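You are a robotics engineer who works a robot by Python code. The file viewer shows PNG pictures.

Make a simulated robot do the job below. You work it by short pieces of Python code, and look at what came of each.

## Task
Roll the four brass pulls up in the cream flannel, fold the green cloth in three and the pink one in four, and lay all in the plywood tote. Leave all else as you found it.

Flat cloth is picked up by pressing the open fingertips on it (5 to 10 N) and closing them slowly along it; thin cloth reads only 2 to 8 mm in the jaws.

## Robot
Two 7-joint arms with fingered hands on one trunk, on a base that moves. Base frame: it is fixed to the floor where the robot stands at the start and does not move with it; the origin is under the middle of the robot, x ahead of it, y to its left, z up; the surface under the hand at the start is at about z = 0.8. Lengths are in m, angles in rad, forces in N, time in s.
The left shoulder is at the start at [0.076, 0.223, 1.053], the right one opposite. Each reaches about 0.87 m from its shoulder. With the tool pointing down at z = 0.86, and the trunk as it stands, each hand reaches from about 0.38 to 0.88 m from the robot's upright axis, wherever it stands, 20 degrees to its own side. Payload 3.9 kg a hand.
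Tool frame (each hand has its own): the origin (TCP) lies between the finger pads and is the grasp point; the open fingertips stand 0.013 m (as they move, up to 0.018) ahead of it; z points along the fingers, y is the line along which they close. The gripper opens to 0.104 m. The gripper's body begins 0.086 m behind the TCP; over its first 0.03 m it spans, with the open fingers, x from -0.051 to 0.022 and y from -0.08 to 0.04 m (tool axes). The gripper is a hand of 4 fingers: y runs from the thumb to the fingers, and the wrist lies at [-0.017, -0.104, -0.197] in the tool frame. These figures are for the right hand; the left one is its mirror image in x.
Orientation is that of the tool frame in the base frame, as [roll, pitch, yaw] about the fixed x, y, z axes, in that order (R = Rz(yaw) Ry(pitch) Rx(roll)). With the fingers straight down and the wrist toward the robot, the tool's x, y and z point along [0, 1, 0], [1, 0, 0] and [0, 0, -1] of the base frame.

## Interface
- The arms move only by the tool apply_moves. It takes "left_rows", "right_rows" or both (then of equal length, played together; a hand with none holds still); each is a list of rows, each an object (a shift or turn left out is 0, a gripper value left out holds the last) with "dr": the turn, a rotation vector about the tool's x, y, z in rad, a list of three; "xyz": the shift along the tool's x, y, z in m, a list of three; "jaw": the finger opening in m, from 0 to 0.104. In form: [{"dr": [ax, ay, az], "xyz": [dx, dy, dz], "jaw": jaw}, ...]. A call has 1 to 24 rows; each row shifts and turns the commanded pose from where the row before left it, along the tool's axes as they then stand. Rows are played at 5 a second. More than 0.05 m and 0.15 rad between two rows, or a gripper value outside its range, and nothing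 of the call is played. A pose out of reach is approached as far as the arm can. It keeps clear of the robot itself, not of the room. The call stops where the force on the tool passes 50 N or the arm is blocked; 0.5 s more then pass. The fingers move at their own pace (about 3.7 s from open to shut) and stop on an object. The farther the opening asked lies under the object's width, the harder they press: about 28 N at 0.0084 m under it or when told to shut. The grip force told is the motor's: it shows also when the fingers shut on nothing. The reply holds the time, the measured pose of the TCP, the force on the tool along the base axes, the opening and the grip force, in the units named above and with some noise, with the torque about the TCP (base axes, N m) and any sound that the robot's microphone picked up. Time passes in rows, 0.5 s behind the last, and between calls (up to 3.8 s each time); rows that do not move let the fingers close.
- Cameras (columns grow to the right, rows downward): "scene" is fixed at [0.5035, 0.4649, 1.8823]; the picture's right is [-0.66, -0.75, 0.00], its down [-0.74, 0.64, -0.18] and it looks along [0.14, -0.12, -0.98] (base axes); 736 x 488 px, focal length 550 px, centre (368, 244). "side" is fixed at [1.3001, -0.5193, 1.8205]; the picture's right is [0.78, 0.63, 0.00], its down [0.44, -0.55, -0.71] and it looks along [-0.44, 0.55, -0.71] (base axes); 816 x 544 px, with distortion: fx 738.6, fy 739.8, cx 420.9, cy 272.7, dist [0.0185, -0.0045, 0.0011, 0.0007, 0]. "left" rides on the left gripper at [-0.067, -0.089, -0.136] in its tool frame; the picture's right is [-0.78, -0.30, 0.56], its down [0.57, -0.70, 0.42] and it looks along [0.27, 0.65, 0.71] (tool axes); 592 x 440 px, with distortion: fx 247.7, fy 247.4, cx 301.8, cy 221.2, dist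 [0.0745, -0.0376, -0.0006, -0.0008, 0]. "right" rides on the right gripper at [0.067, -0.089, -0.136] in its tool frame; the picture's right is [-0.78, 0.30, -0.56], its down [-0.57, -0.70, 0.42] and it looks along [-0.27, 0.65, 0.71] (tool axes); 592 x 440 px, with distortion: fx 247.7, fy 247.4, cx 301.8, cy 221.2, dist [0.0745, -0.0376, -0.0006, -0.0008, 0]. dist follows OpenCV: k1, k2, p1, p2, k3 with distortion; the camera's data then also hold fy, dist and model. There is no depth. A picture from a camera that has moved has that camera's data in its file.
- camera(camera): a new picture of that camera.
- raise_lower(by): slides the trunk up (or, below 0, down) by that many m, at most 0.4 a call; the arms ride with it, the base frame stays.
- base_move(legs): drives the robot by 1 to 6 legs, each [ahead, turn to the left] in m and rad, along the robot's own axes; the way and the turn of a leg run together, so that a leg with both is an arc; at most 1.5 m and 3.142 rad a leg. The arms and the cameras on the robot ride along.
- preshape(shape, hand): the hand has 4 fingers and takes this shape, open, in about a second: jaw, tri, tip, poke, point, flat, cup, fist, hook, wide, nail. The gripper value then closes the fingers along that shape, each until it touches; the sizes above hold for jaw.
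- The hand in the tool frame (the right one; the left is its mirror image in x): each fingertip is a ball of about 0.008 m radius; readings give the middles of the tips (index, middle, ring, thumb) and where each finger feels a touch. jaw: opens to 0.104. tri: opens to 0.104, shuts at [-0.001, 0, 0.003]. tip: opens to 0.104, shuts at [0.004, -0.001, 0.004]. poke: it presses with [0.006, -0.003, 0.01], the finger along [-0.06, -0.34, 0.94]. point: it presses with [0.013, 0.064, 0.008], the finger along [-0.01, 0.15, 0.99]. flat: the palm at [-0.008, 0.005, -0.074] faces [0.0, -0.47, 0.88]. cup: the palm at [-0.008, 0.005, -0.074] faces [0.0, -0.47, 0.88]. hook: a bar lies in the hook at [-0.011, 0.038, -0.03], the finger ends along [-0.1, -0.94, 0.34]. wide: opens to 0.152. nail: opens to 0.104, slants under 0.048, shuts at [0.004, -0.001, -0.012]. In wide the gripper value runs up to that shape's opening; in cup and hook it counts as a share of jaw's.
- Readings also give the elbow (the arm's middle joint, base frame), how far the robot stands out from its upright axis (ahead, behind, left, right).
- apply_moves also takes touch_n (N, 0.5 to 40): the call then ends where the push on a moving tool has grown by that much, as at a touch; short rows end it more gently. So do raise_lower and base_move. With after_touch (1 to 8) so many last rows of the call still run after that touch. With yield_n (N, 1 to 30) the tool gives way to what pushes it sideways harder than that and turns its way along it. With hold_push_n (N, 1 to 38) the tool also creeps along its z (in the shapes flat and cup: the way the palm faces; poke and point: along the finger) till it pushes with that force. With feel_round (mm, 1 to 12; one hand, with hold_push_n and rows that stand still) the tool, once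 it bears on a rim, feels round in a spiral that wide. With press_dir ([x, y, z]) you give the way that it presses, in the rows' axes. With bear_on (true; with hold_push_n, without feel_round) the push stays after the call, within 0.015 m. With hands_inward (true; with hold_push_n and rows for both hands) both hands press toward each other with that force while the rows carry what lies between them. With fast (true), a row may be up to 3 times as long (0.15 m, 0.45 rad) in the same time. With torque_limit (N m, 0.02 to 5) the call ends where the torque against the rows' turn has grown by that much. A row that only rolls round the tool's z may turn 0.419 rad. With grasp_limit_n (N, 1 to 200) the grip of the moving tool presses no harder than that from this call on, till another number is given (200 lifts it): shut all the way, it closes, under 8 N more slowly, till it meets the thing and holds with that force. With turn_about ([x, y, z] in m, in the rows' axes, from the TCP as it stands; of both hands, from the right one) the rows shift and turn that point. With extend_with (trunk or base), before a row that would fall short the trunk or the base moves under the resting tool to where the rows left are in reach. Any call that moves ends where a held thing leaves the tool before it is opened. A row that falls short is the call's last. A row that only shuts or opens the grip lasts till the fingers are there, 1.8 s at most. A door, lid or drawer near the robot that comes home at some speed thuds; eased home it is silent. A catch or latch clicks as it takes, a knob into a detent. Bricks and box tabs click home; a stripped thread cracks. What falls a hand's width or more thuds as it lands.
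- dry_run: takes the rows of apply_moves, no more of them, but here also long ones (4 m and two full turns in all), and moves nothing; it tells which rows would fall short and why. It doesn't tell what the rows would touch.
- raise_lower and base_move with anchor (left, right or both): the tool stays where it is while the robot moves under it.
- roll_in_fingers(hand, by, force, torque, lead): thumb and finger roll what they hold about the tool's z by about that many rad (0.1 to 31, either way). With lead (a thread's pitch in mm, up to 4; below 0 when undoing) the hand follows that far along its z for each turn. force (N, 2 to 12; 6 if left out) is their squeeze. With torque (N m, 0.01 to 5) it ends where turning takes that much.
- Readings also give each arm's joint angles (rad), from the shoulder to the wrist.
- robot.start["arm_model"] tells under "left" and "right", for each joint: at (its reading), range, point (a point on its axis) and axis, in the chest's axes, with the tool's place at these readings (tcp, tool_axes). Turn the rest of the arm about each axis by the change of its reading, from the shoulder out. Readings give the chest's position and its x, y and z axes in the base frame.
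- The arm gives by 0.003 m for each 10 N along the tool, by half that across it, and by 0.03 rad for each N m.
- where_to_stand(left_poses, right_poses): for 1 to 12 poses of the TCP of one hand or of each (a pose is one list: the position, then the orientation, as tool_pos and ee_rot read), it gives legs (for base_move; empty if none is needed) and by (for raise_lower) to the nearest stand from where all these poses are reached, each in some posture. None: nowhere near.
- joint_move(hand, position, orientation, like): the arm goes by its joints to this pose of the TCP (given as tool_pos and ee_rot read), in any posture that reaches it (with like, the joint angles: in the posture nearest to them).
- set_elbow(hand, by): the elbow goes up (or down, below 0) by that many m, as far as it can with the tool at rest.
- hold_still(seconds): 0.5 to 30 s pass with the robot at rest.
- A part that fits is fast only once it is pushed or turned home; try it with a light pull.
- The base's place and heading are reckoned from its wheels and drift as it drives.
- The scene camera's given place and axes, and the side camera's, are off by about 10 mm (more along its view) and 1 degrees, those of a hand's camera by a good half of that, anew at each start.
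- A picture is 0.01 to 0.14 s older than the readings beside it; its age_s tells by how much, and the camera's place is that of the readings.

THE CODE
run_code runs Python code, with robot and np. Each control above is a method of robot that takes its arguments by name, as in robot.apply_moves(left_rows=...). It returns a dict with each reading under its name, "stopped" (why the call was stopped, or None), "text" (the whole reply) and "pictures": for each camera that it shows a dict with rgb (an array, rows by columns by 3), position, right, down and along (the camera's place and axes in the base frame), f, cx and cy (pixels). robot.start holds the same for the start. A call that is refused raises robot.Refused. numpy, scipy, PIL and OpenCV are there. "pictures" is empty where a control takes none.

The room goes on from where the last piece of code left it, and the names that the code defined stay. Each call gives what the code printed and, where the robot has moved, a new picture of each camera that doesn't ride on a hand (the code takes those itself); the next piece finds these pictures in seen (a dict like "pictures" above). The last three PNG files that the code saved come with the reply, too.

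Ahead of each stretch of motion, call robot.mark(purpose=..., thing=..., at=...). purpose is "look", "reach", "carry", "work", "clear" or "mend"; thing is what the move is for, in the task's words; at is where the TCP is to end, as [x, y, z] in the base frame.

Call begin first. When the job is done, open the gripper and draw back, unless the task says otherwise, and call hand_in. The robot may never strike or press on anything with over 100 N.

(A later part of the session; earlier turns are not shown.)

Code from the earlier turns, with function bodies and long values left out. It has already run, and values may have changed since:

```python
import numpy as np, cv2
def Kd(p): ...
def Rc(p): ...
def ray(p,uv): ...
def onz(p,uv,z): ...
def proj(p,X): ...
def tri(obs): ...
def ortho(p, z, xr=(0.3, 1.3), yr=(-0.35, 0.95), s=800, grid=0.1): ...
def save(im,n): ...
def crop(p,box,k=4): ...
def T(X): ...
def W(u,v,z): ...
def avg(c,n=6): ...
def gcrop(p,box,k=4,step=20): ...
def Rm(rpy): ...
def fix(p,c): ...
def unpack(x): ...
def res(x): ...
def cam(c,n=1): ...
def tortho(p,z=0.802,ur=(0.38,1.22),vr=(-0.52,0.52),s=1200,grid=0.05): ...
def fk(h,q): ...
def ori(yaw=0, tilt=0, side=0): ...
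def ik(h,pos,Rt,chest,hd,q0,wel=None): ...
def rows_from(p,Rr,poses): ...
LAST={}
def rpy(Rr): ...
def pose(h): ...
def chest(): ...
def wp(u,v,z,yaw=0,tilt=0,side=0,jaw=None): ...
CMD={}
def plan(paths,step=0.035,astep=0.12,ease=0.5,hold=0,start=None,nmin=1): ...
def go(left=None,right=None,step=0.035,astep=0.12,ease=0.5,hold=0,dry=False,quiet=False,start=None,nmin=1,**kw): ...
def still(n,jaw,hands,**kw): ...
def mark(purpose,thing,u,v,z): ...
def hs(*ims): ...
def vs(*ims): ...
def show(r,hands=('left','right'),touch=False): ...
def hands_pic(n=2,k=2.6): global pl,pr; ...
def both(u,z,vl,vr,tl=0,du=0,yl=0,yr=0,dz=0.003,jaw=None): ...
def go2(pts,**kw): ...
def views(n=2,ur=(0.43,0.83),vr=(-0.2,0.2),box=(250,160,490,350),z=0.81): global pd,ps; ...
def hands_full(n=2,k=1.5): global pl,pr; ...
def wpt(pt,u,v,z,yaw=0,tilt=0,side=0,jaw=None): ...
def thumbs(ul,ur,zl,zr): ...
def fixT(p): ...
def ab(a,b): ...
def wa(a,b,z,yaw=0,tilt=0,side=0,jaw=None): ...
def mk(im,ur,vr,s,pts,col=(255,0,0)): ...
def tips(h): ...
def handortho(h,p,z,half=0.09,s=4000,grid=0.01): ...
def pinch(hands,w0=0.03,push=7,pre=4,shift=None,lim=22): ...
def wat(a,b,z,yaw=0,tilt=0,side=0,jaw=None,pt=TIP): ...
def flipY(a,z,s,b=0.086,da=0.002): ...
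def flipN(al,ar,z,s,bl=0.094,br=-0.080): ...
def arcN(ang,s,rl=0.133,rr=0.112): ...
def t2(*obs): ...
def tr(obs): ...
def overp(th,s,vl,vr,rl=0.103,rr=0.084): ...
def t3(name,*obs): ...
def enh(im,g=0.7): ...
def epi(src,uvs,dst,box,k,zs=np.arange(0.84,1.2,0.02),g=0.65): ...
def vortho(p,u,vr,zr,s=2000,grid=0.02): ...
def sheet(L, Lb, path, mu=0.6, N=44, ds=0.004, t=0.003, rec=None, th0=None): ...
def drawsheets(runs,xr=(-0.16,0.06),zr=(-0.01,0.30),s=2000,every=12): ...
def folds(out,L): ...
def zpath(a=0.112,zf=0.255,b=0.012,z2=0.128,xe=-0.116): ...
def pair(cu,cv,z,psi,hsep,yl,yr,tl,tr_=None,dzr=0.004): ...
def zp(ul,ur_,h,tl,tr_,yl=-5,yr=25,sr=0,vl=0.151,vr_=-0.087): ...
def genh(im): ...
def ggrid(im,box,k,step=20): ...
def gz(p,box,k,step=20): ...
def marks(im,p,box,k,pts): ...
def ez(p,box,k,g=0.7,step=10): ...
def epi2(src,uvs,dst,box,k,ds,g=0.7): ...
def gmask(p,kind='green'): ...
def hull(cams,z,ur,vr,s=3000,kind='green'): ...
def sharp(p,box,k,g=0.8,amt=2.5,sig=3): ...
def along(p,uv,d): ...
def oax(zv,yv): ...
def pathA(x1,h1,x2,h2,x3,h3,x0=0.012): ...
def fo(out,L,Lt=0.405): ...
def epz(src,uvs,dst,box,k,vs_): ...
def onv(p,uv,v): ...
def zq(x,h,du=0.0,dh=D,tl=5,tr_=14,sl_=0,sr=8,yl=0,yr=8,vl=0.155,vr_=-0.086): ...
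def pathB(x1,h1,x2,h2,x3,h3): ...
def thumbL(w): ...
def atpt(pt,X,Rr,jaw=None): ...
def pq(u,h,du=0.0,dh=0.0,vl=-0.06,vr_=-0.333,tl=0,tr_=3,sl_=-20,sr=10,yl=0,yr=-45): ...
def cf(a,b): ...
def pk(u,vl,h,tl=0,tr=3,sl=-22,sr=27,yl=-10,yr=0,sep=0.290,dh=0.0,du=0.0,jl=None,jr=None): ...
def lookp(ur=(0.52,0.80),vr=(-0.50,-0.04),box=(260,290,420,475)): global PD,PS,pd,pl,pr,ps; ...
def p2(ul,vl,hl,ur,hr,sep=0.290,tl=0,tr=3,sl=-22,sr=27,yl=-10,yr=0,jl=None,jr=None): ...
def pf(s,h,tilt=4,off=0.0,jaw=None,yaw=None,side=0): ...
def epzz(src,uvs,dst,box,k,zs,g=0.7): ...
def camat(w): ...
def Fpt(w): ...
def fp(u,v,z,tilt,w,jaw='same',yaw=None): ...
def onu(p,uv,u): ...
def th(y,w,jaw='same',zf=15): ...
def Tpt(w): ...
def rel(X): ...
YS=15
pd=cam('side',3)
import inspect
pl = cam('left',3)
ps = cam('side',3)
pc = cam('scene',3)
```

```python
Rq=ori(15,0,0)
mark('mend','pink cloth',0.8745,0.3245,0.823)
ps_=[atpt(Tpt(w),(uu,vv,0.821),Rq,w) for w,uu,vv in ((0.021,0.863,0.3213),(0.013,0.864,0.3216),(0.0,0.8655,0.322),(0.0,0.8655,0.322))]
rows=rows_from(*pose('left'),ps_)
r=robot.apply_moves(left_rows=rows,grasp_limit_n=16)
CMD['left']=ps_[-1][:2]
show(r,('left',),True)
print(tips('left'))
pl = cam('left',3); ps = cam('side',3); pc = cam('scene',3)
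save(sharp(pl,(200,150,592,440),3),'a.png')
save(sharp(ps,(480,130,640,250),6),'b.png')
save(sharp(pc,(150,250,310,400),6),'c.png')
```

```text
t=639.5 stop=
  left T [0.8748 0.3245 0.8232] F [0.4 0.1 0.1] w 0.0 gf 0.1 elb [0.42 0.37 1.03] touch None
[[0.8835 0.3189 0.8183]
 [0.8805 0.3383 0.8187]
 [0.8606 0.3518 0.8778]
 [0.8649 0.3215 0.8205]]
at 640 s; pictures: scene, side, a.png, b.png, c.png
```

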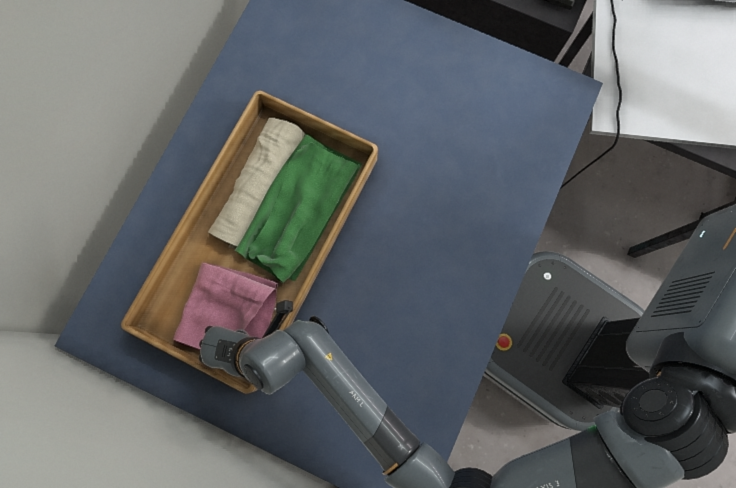

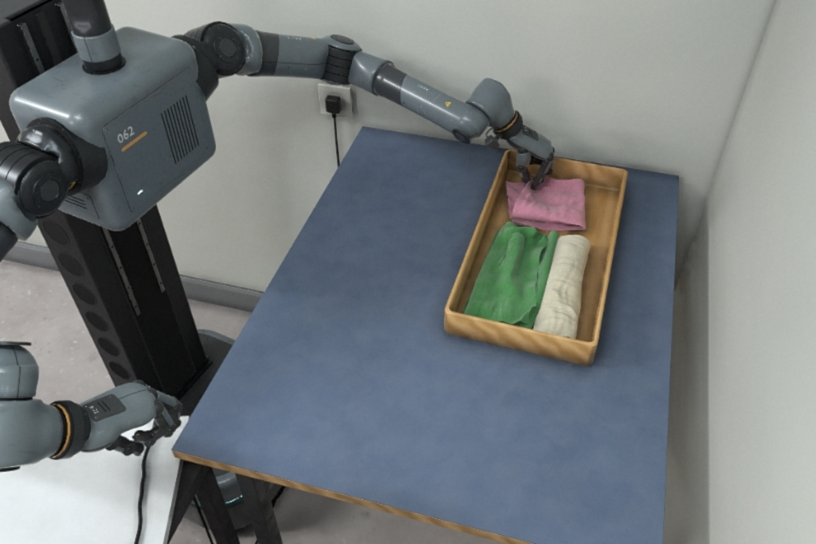

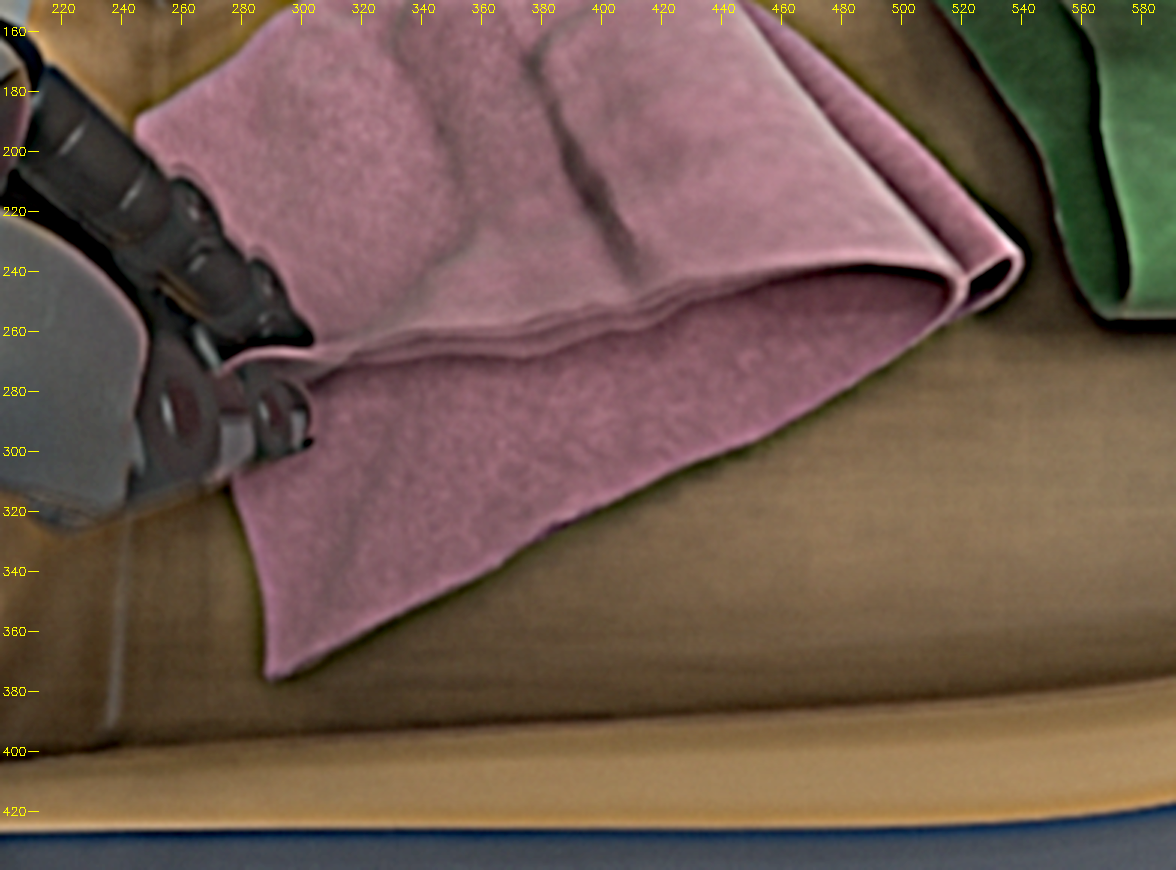

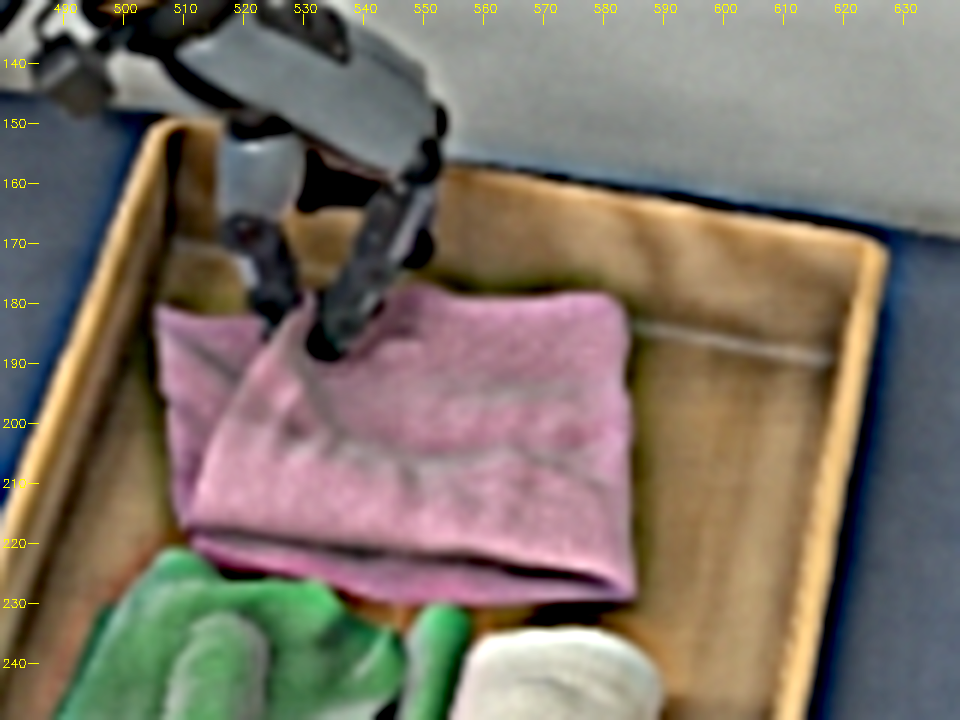

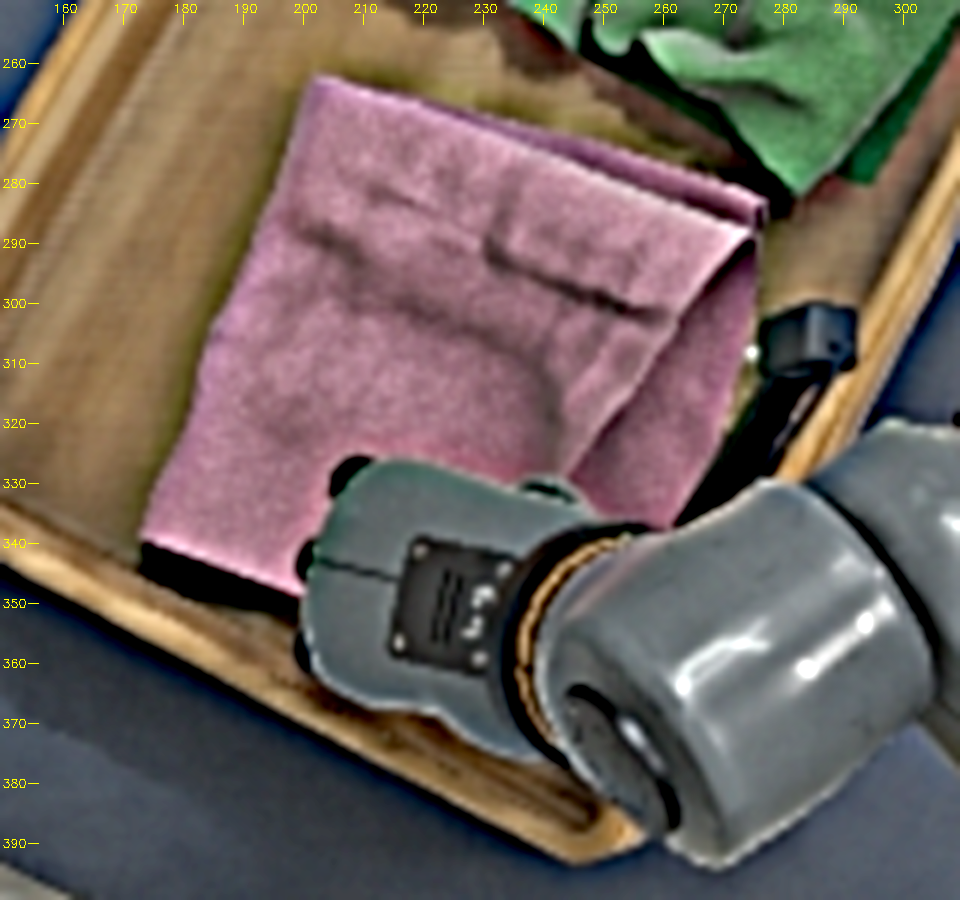

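```python
pl = cam('left',3); ps = cam('side',3); pc = cam('scene',3)
save(sharp(pl,(200,150,592,440),3),'a.png')
save(sharp(ps,(480,130,640,250),6),'b.png')
save(sharp(pl,(230,220,380,340),7),'c.png')
```

```text
at 640 s; pictures: a.png, b.png, c.png
```

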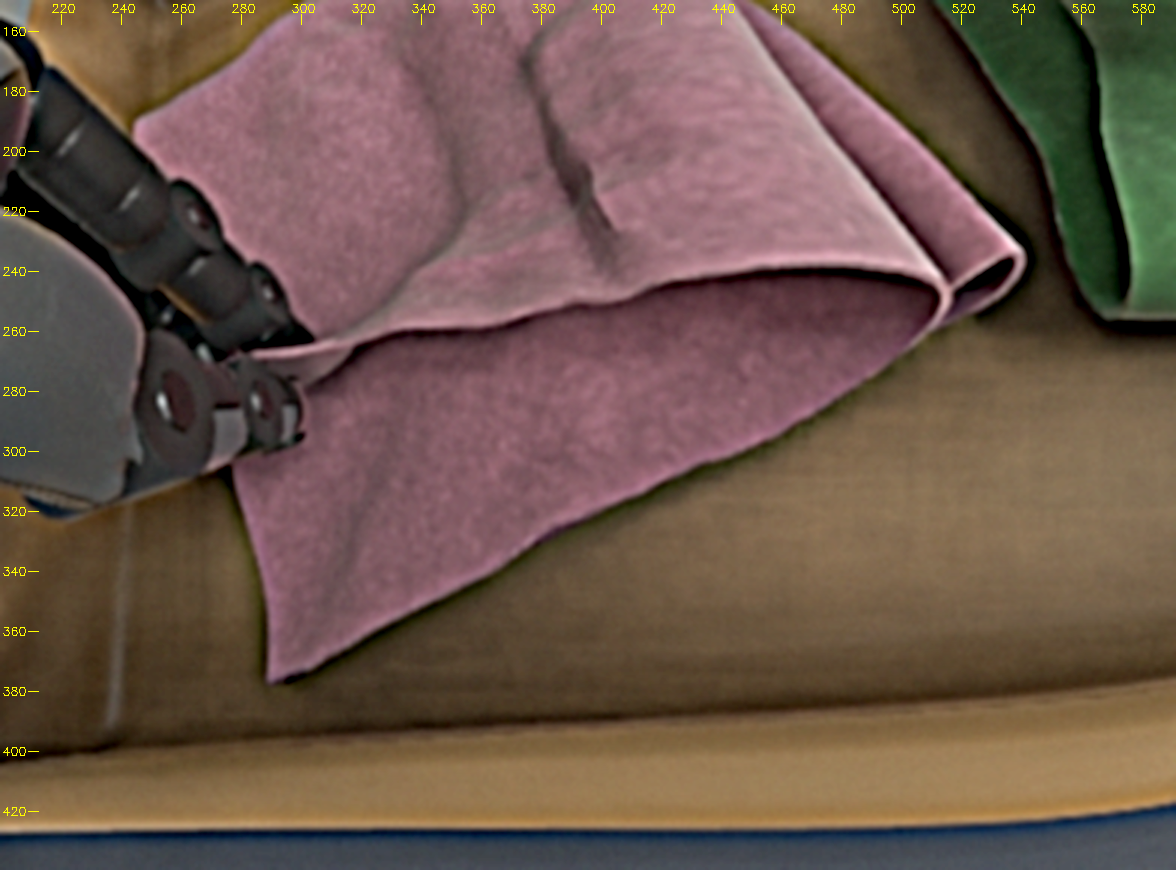

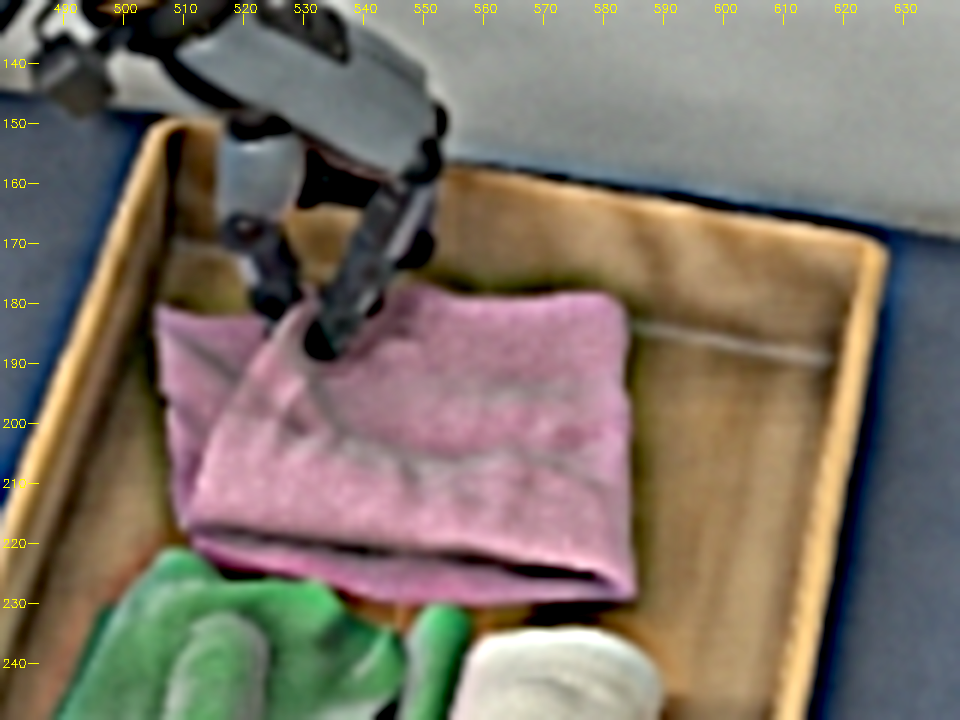

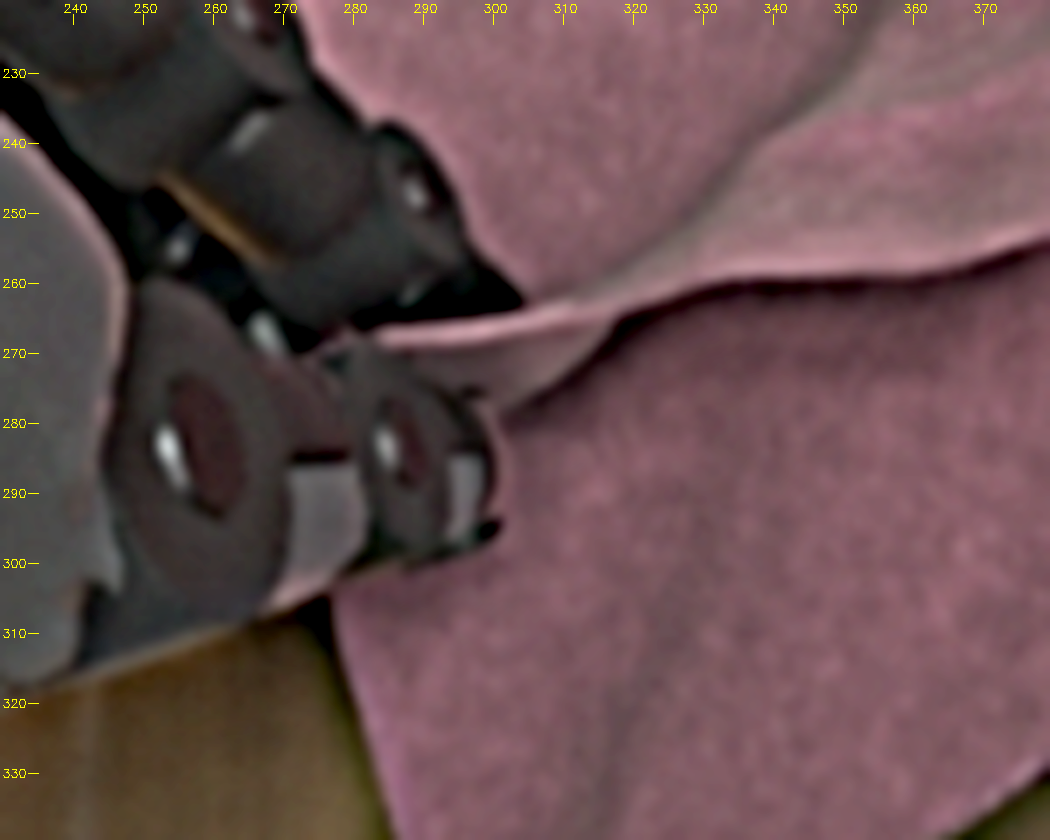

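```python
for nm,uv,z in (('low corner',(289,377),0.806),('low left edge',(278,305),0.806),('low near mid',(400,318),0.806),('low near R',(500,268),0.806),('bottom fold R',(541,237),0.808),('top fold R',(515,252),0.818),('far-left corner',(245,190),0.81)):
    print(nm, np.round(onz(pl,uv,z),4))
```

```text
low corner [0.6245 0.6305 0.806 ]
low left edge [0.6628 0.6545 0.806 ]
low near mid [0.6719 0.5692 0.806 ]
low near R [0.7041 0.5272 0.806 ]
bottom fold R [0.7196 0.5124 0.808 ]
top fold R [0.7081 0.5221 0.818 ]
far-left corner [0.7684 0.7398 0.81  ]
at 640 s; pictures: none, as the robot has not moved
```

```python
for nm,uv,z in (('low corner',(289,377),0.806),('low left edge',(278,305),0.806),('low near mid',(400,318),0.806),('low near R',(500,268),0.806),('bottom fold R',(541,237),0.808),('top fold R',(515,252),0.818),('far-left corner',(245,190),0.81),('wall foot',(400,393),0.803),('wall foot2',(560,381),0.803),('corner foot',(237,398),0.803)):
    print(nm, T(onz(pl,uv,z)))
psf=fixT(ps); pcf=fixT(pc)
for nm,uv,z in (('low corner',(505.5,180.5),0.806),('far-left',(582,179),0.812),('far-right',(585.5,229),0.808),('near right',(511,218),0.812),('left edge top',(548,176.5),0.812)):
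    print('side',nm, T(onz(psf,uv,z)))
for nm,uv,z in (('far-left',(173,339),0.812),('far-right',(202,262),0.81),('near right',(277,283),0.808),('top near right',(275,289),0.818),('left edge',(199,349),0.812)):
    print('scene',nm, T(onz(pcf,uv,z)))
save(tortho(pcf,0.81,(0.78,1.08),(0.14,0.42),3000,0.02),'a.png')
save(tortho(psf,0.81,(0.78,1.08),(0.14,0.42),3000,0.02),'b.png')
save(tortho(pl,0.807,(0.78,1.08),(0.14,0.42),3000,0.02),'c.png')
```

```text
low corner [0.8194 0.3406 0.806 ]
low left edge [0.8641 0.348  0.806 ]
low near mid [0.8395 0.2658 0.806 ]
low near R [0.853  0.2146 0.806 ]
bottom fold R [0.8616 0.195  0.808 ]
top fold R [0.8547 0.2084 0.818 ]
far-left corner [0.9944 0.386  0.81  ]
wall foot [0.8075 0.2767 0.803 ]
wall foot2 [0.807  0.2148 0.803 ]
corner foot [0.8119 0.3867 0.803 ]
side low corner [0.8172 0.3458 0.806 ]
side far-left [0.9809 0.391  0.812 ]
side far-right [1.0095 0.2288 0.808 ]
side near right [0.8548 0.2153 0.812 ]
side left edge top [0.9067 0.3789 0.812 ]
scene far-left [0.9887 0.3745 0.812 ]
scene far-right [1.0107 0.2224 0.81  ]
scene near right [0.8615 0.1961 0.808 ]
scene top near right [0.8577 0.2083 0.818 ]
scene left edge [0.9357 0.3697 0.812 ]
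at 640 s; pictures: a.png, b.png, c.png
```

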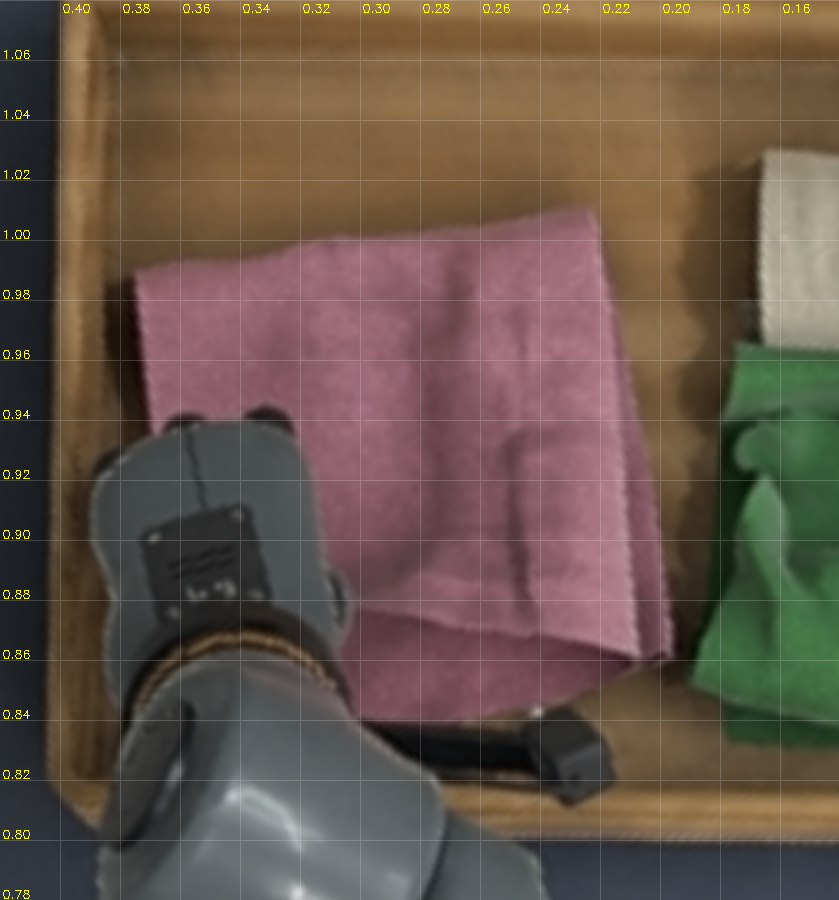

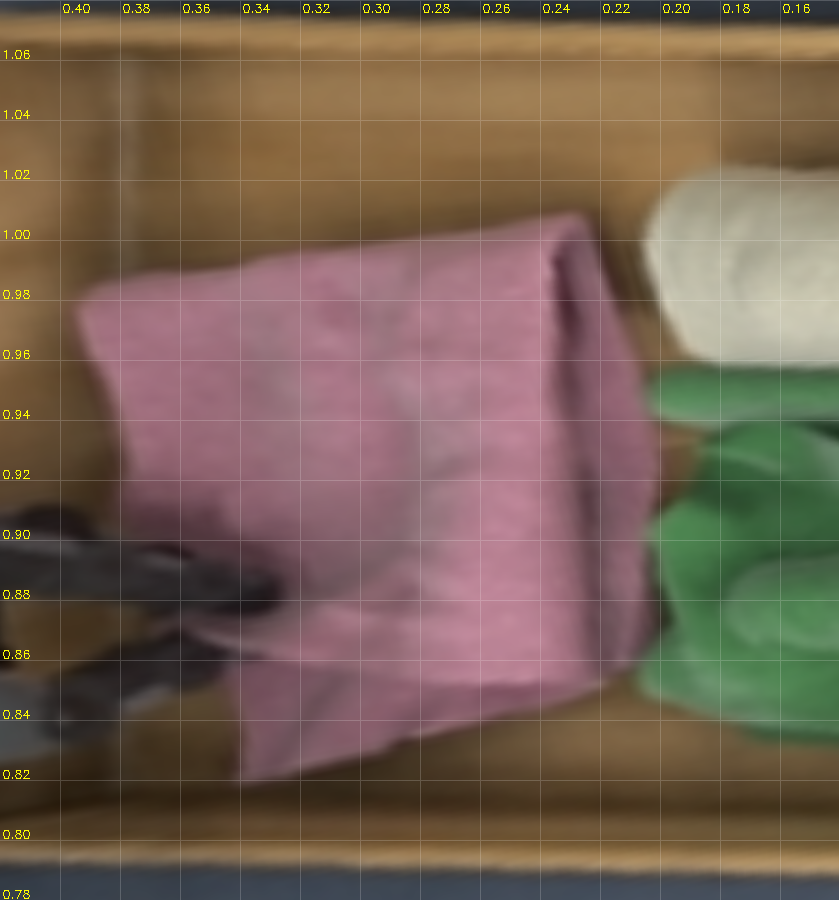

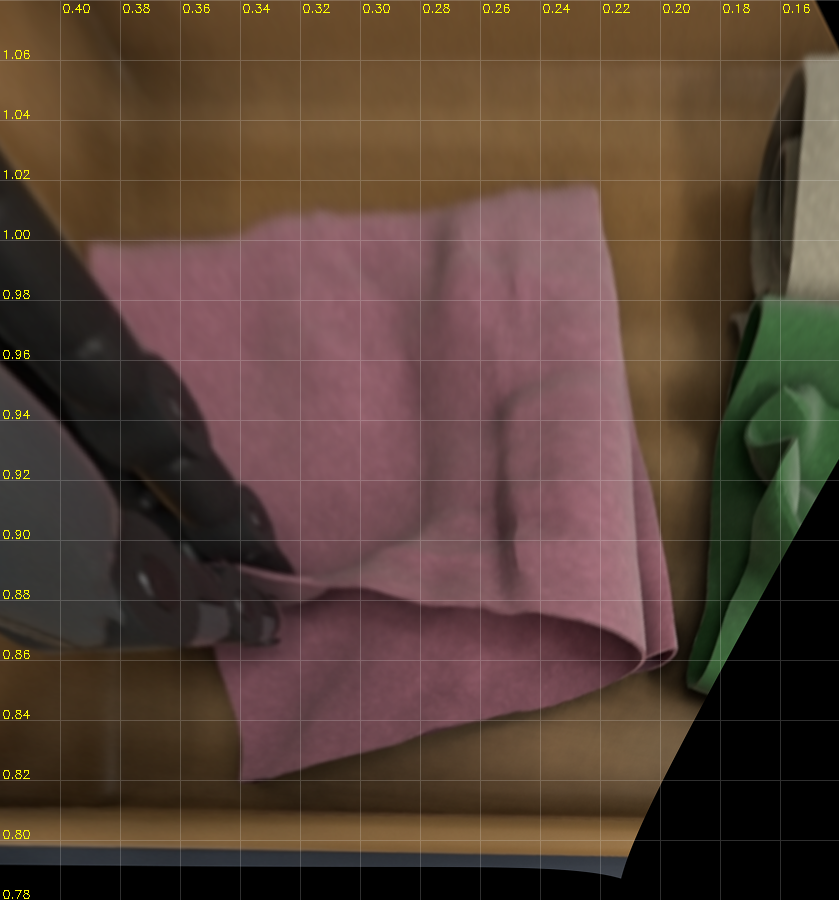

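```python
mark('mend','pink cloth',0.860,0.3205,0.840)
r=go(left=[wp(0.872,0.3237,0.835,15,0,0,0.0),wp(0.860,0.3205,0.840,15,0,0,0.0)],step=0.006)
pl = cam('left',3); ps = cam('side',3); pc = cam('scene',3)
save(sharp(pl,(200,150,592,440),3),'a.png')
save(sharp(ps,(480,130,640,250),6),'b.png')
save(tortho(pl,0.807,(0.78,1.08),(0.14,0.42),3000,0.02),'c.png')
```

```text
t=641.7 stop=
  left T [0.8602 0.3197 0.8405] F [ 0.5 -0.2 -0.2] w 0.0 gf 15.9 elb [0.41 0.39 1.04] touch None
at 642 s; pictures: scene, side, a.png, b.png, c.png
```

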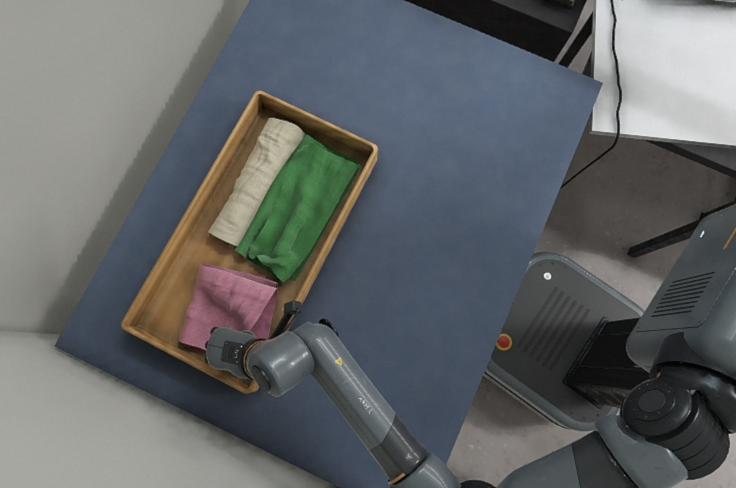

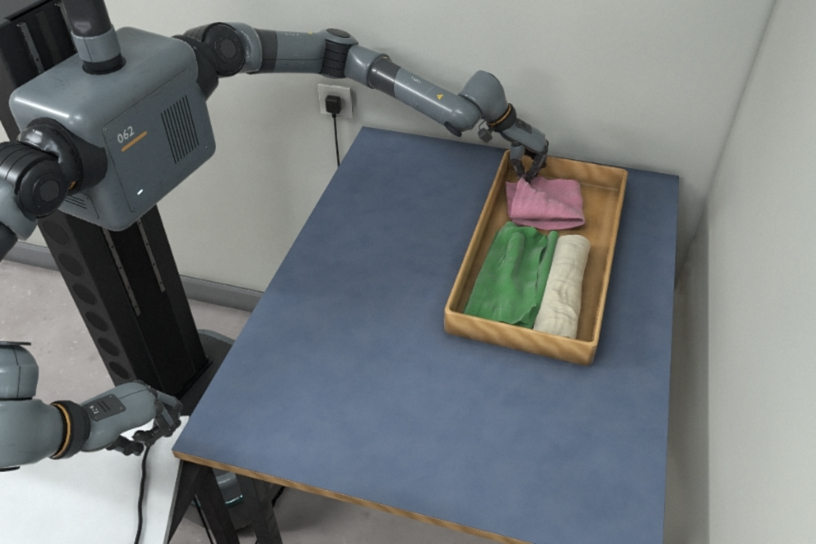

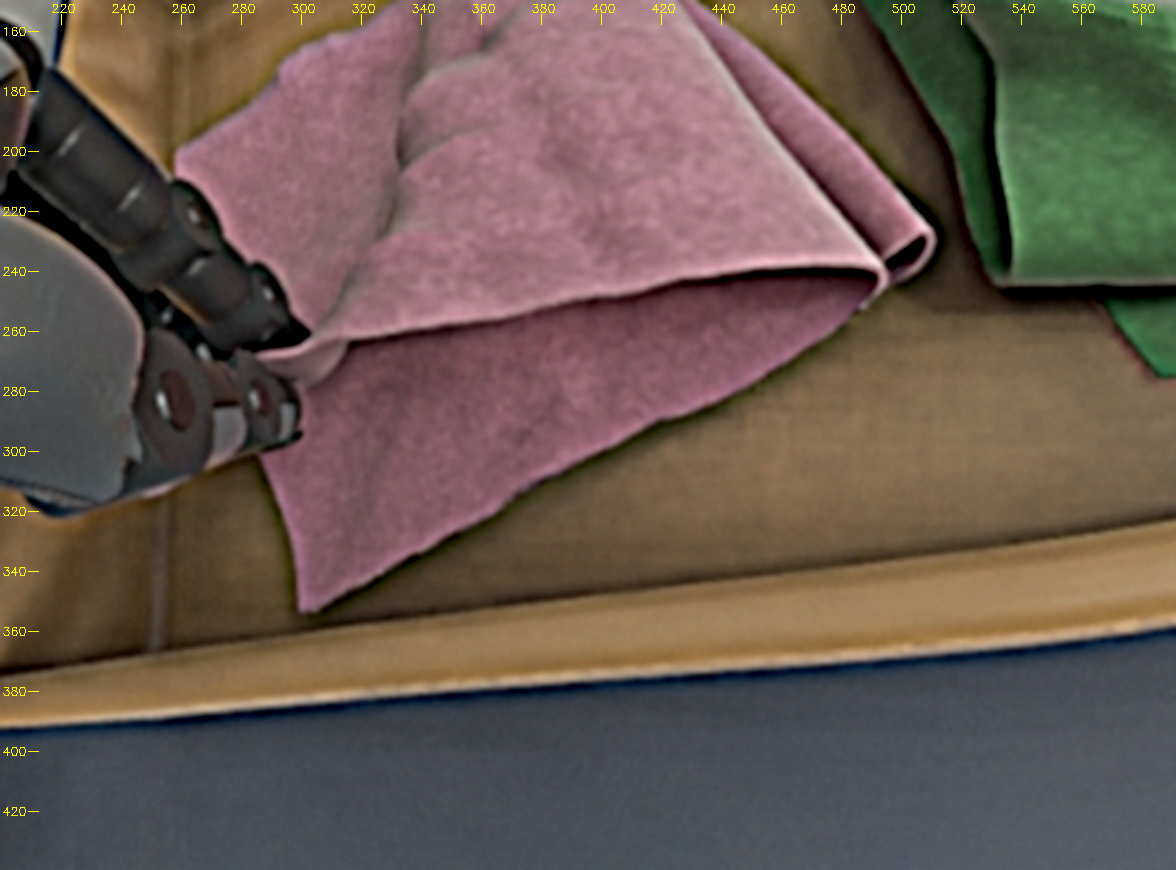

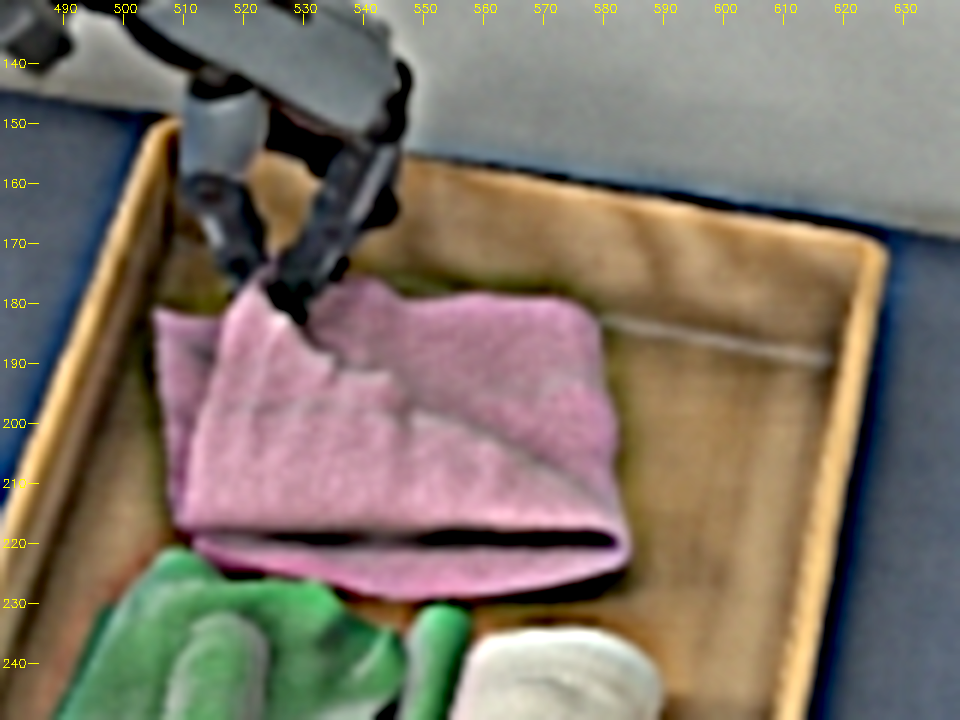

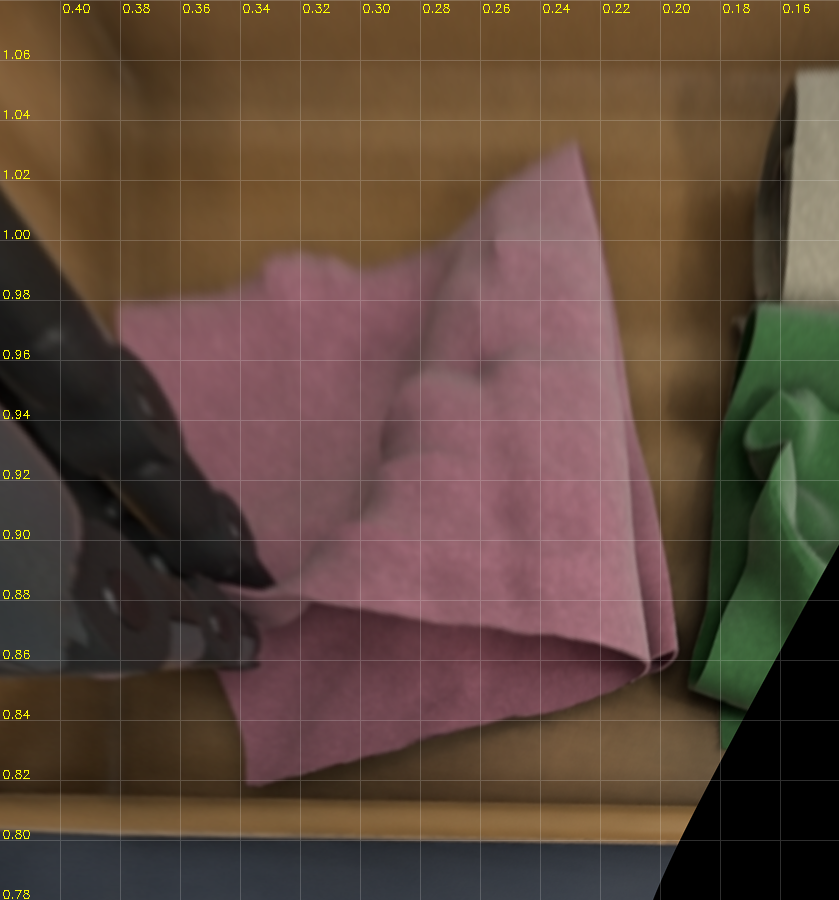

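```python
mark('mend','pink cloth',0.852,0.3185,0.826)
r=go(left=[wp(0.852,0.3185,0.826,15,-10,0,0.0)],step=0.006,quiet=True)
show(r,('left',))
pl = cam('left',2); ps = cam('side',2)
save(sharp(pl,(200,150,592,440),3),'a.png')
save(sharp(ps,(480,130,640,250),6),'b.png')
save(tortho(pl,0.807,(0.78,1.08),(0.14,0.42),3000,0.02),'c.png')
print(tips('left'))
```

```text
t=643.5 stop=
  left T [0.852  0.3202 0.8254] F [ 0.9 -0.6  0.2] w 0.0 gf 15.7 elb [0.43 0.37 1.04] touch None
[[0.8572 0.3139 0.8204]
 [0.8526 0.3317 0.8206]
 [0.851  0.3514 0.8894]
 [0.8448 0.3202 0.8237]]
at 644 s; pictures: scene, side, a.png, b.png, c.png
```

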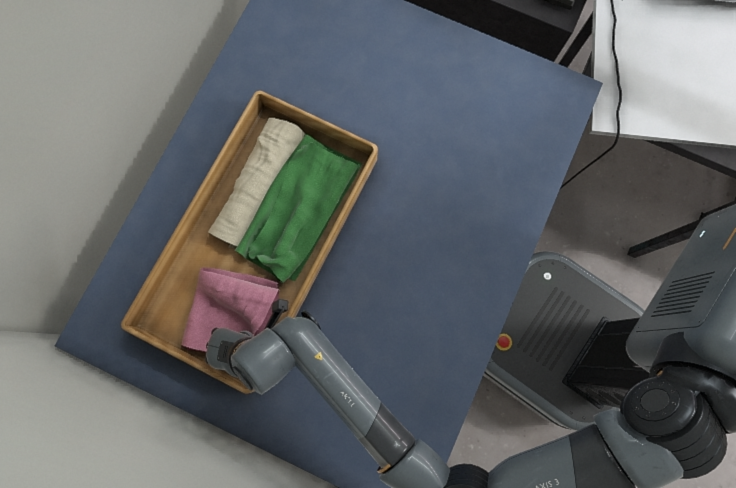

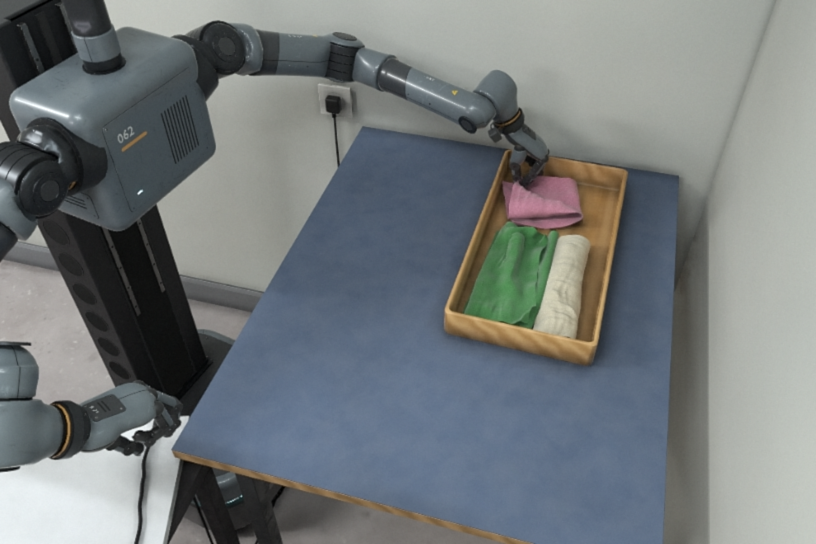

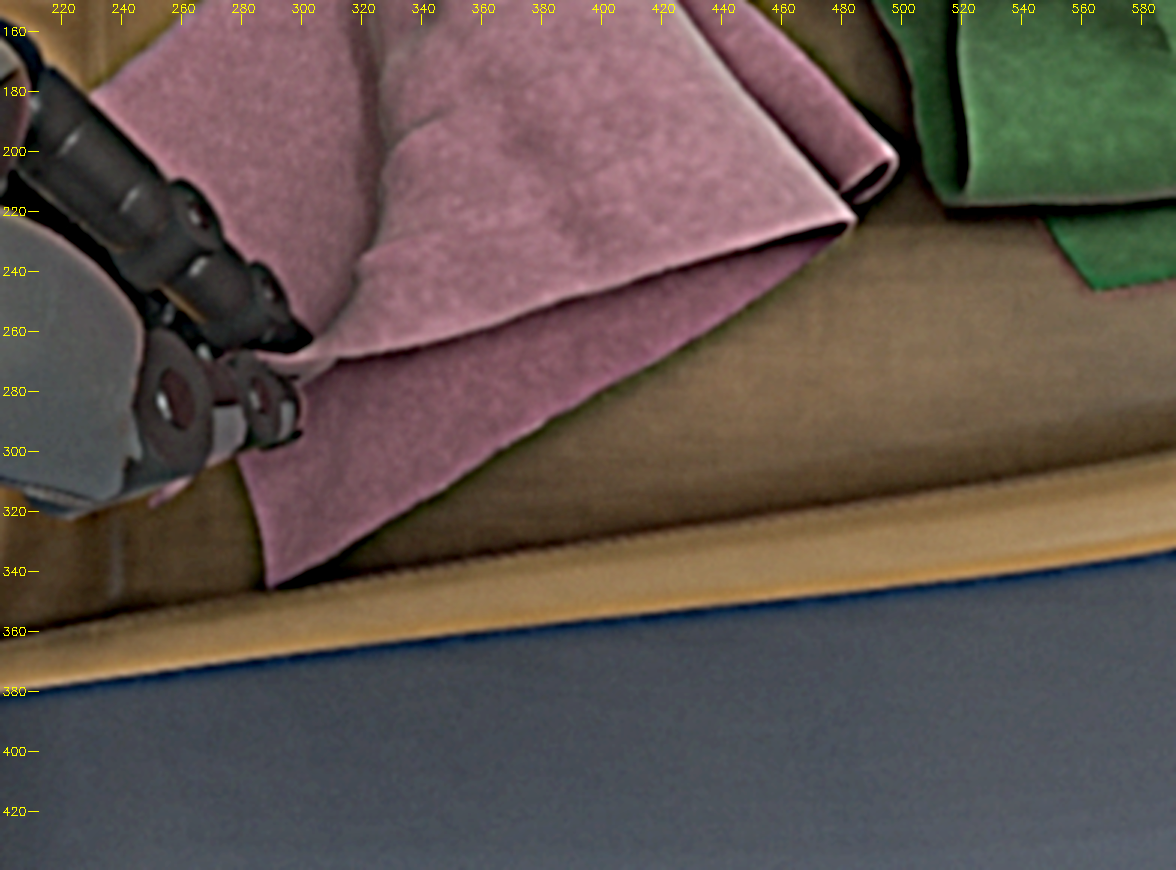

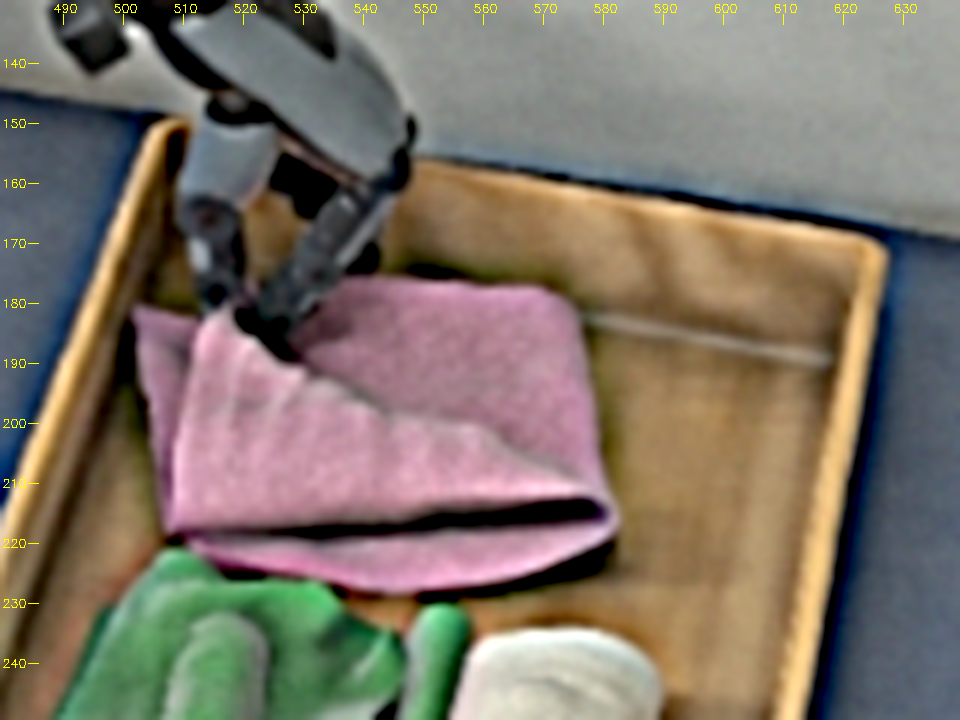

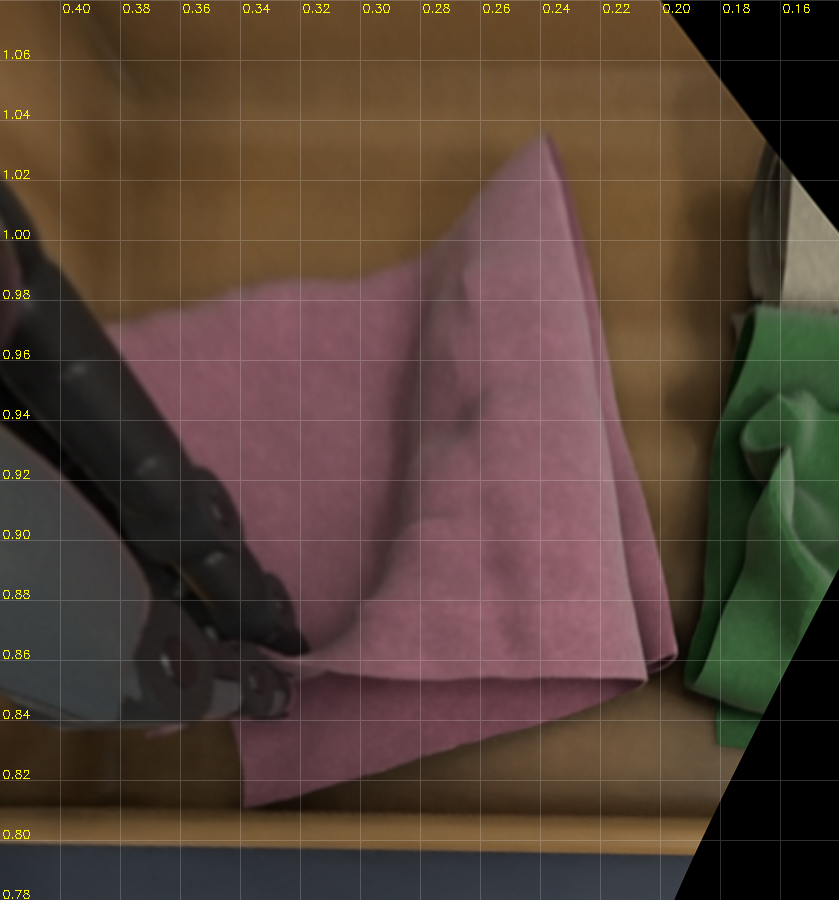

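```python
mark('clear','pink cloth',0.845,0.305,0.905)
Rq=ori(15,-10,0)
th=T(pose('left')[0]+pose('left')[1]@Tpt(0.0))
print(th)
ps_=[atpt(Tpt(w),(th[0]+du,th[1],th[2]+dz),Rq,w) for w,du,dz in ((0.008,0.0,0.001),(0.016,-0.001,0.003),(0.022,-0.002,0.005),(0.022,-0.002,0.006))]
rows=rows_from(*pose('left'),ps_)
r=robot.apply_moves(left_rows=rows)
CMD['left']=ps_[-1][:2]
show(r,('left',),True)
pl = cam('left',2); ps = cam('side',2)
save(sharp(pl,(200,150,592,440),3),'a.png')
save(sharp(ps,(480,130,640,250),6),'b.png')
print(tips('left'))
```

```text
[0.8427 0.3177 0.825 ]
t=644.8 stop=
  left T [0.8598 0.3229 0.8294] F [ 0.9 -0.5  0.1] w 0.0233 gf 0.1 elb [0.44 0.37 1.04] touch None
[[0.8797 0.32   0.8231]
 [0.874  0.3378 0.8222]
 [0.8546 0.3522 0.8838]
 [0.8406 0.3182 0.8305]]
at 645 s; pictures: scene, side, a.png, b.png
```

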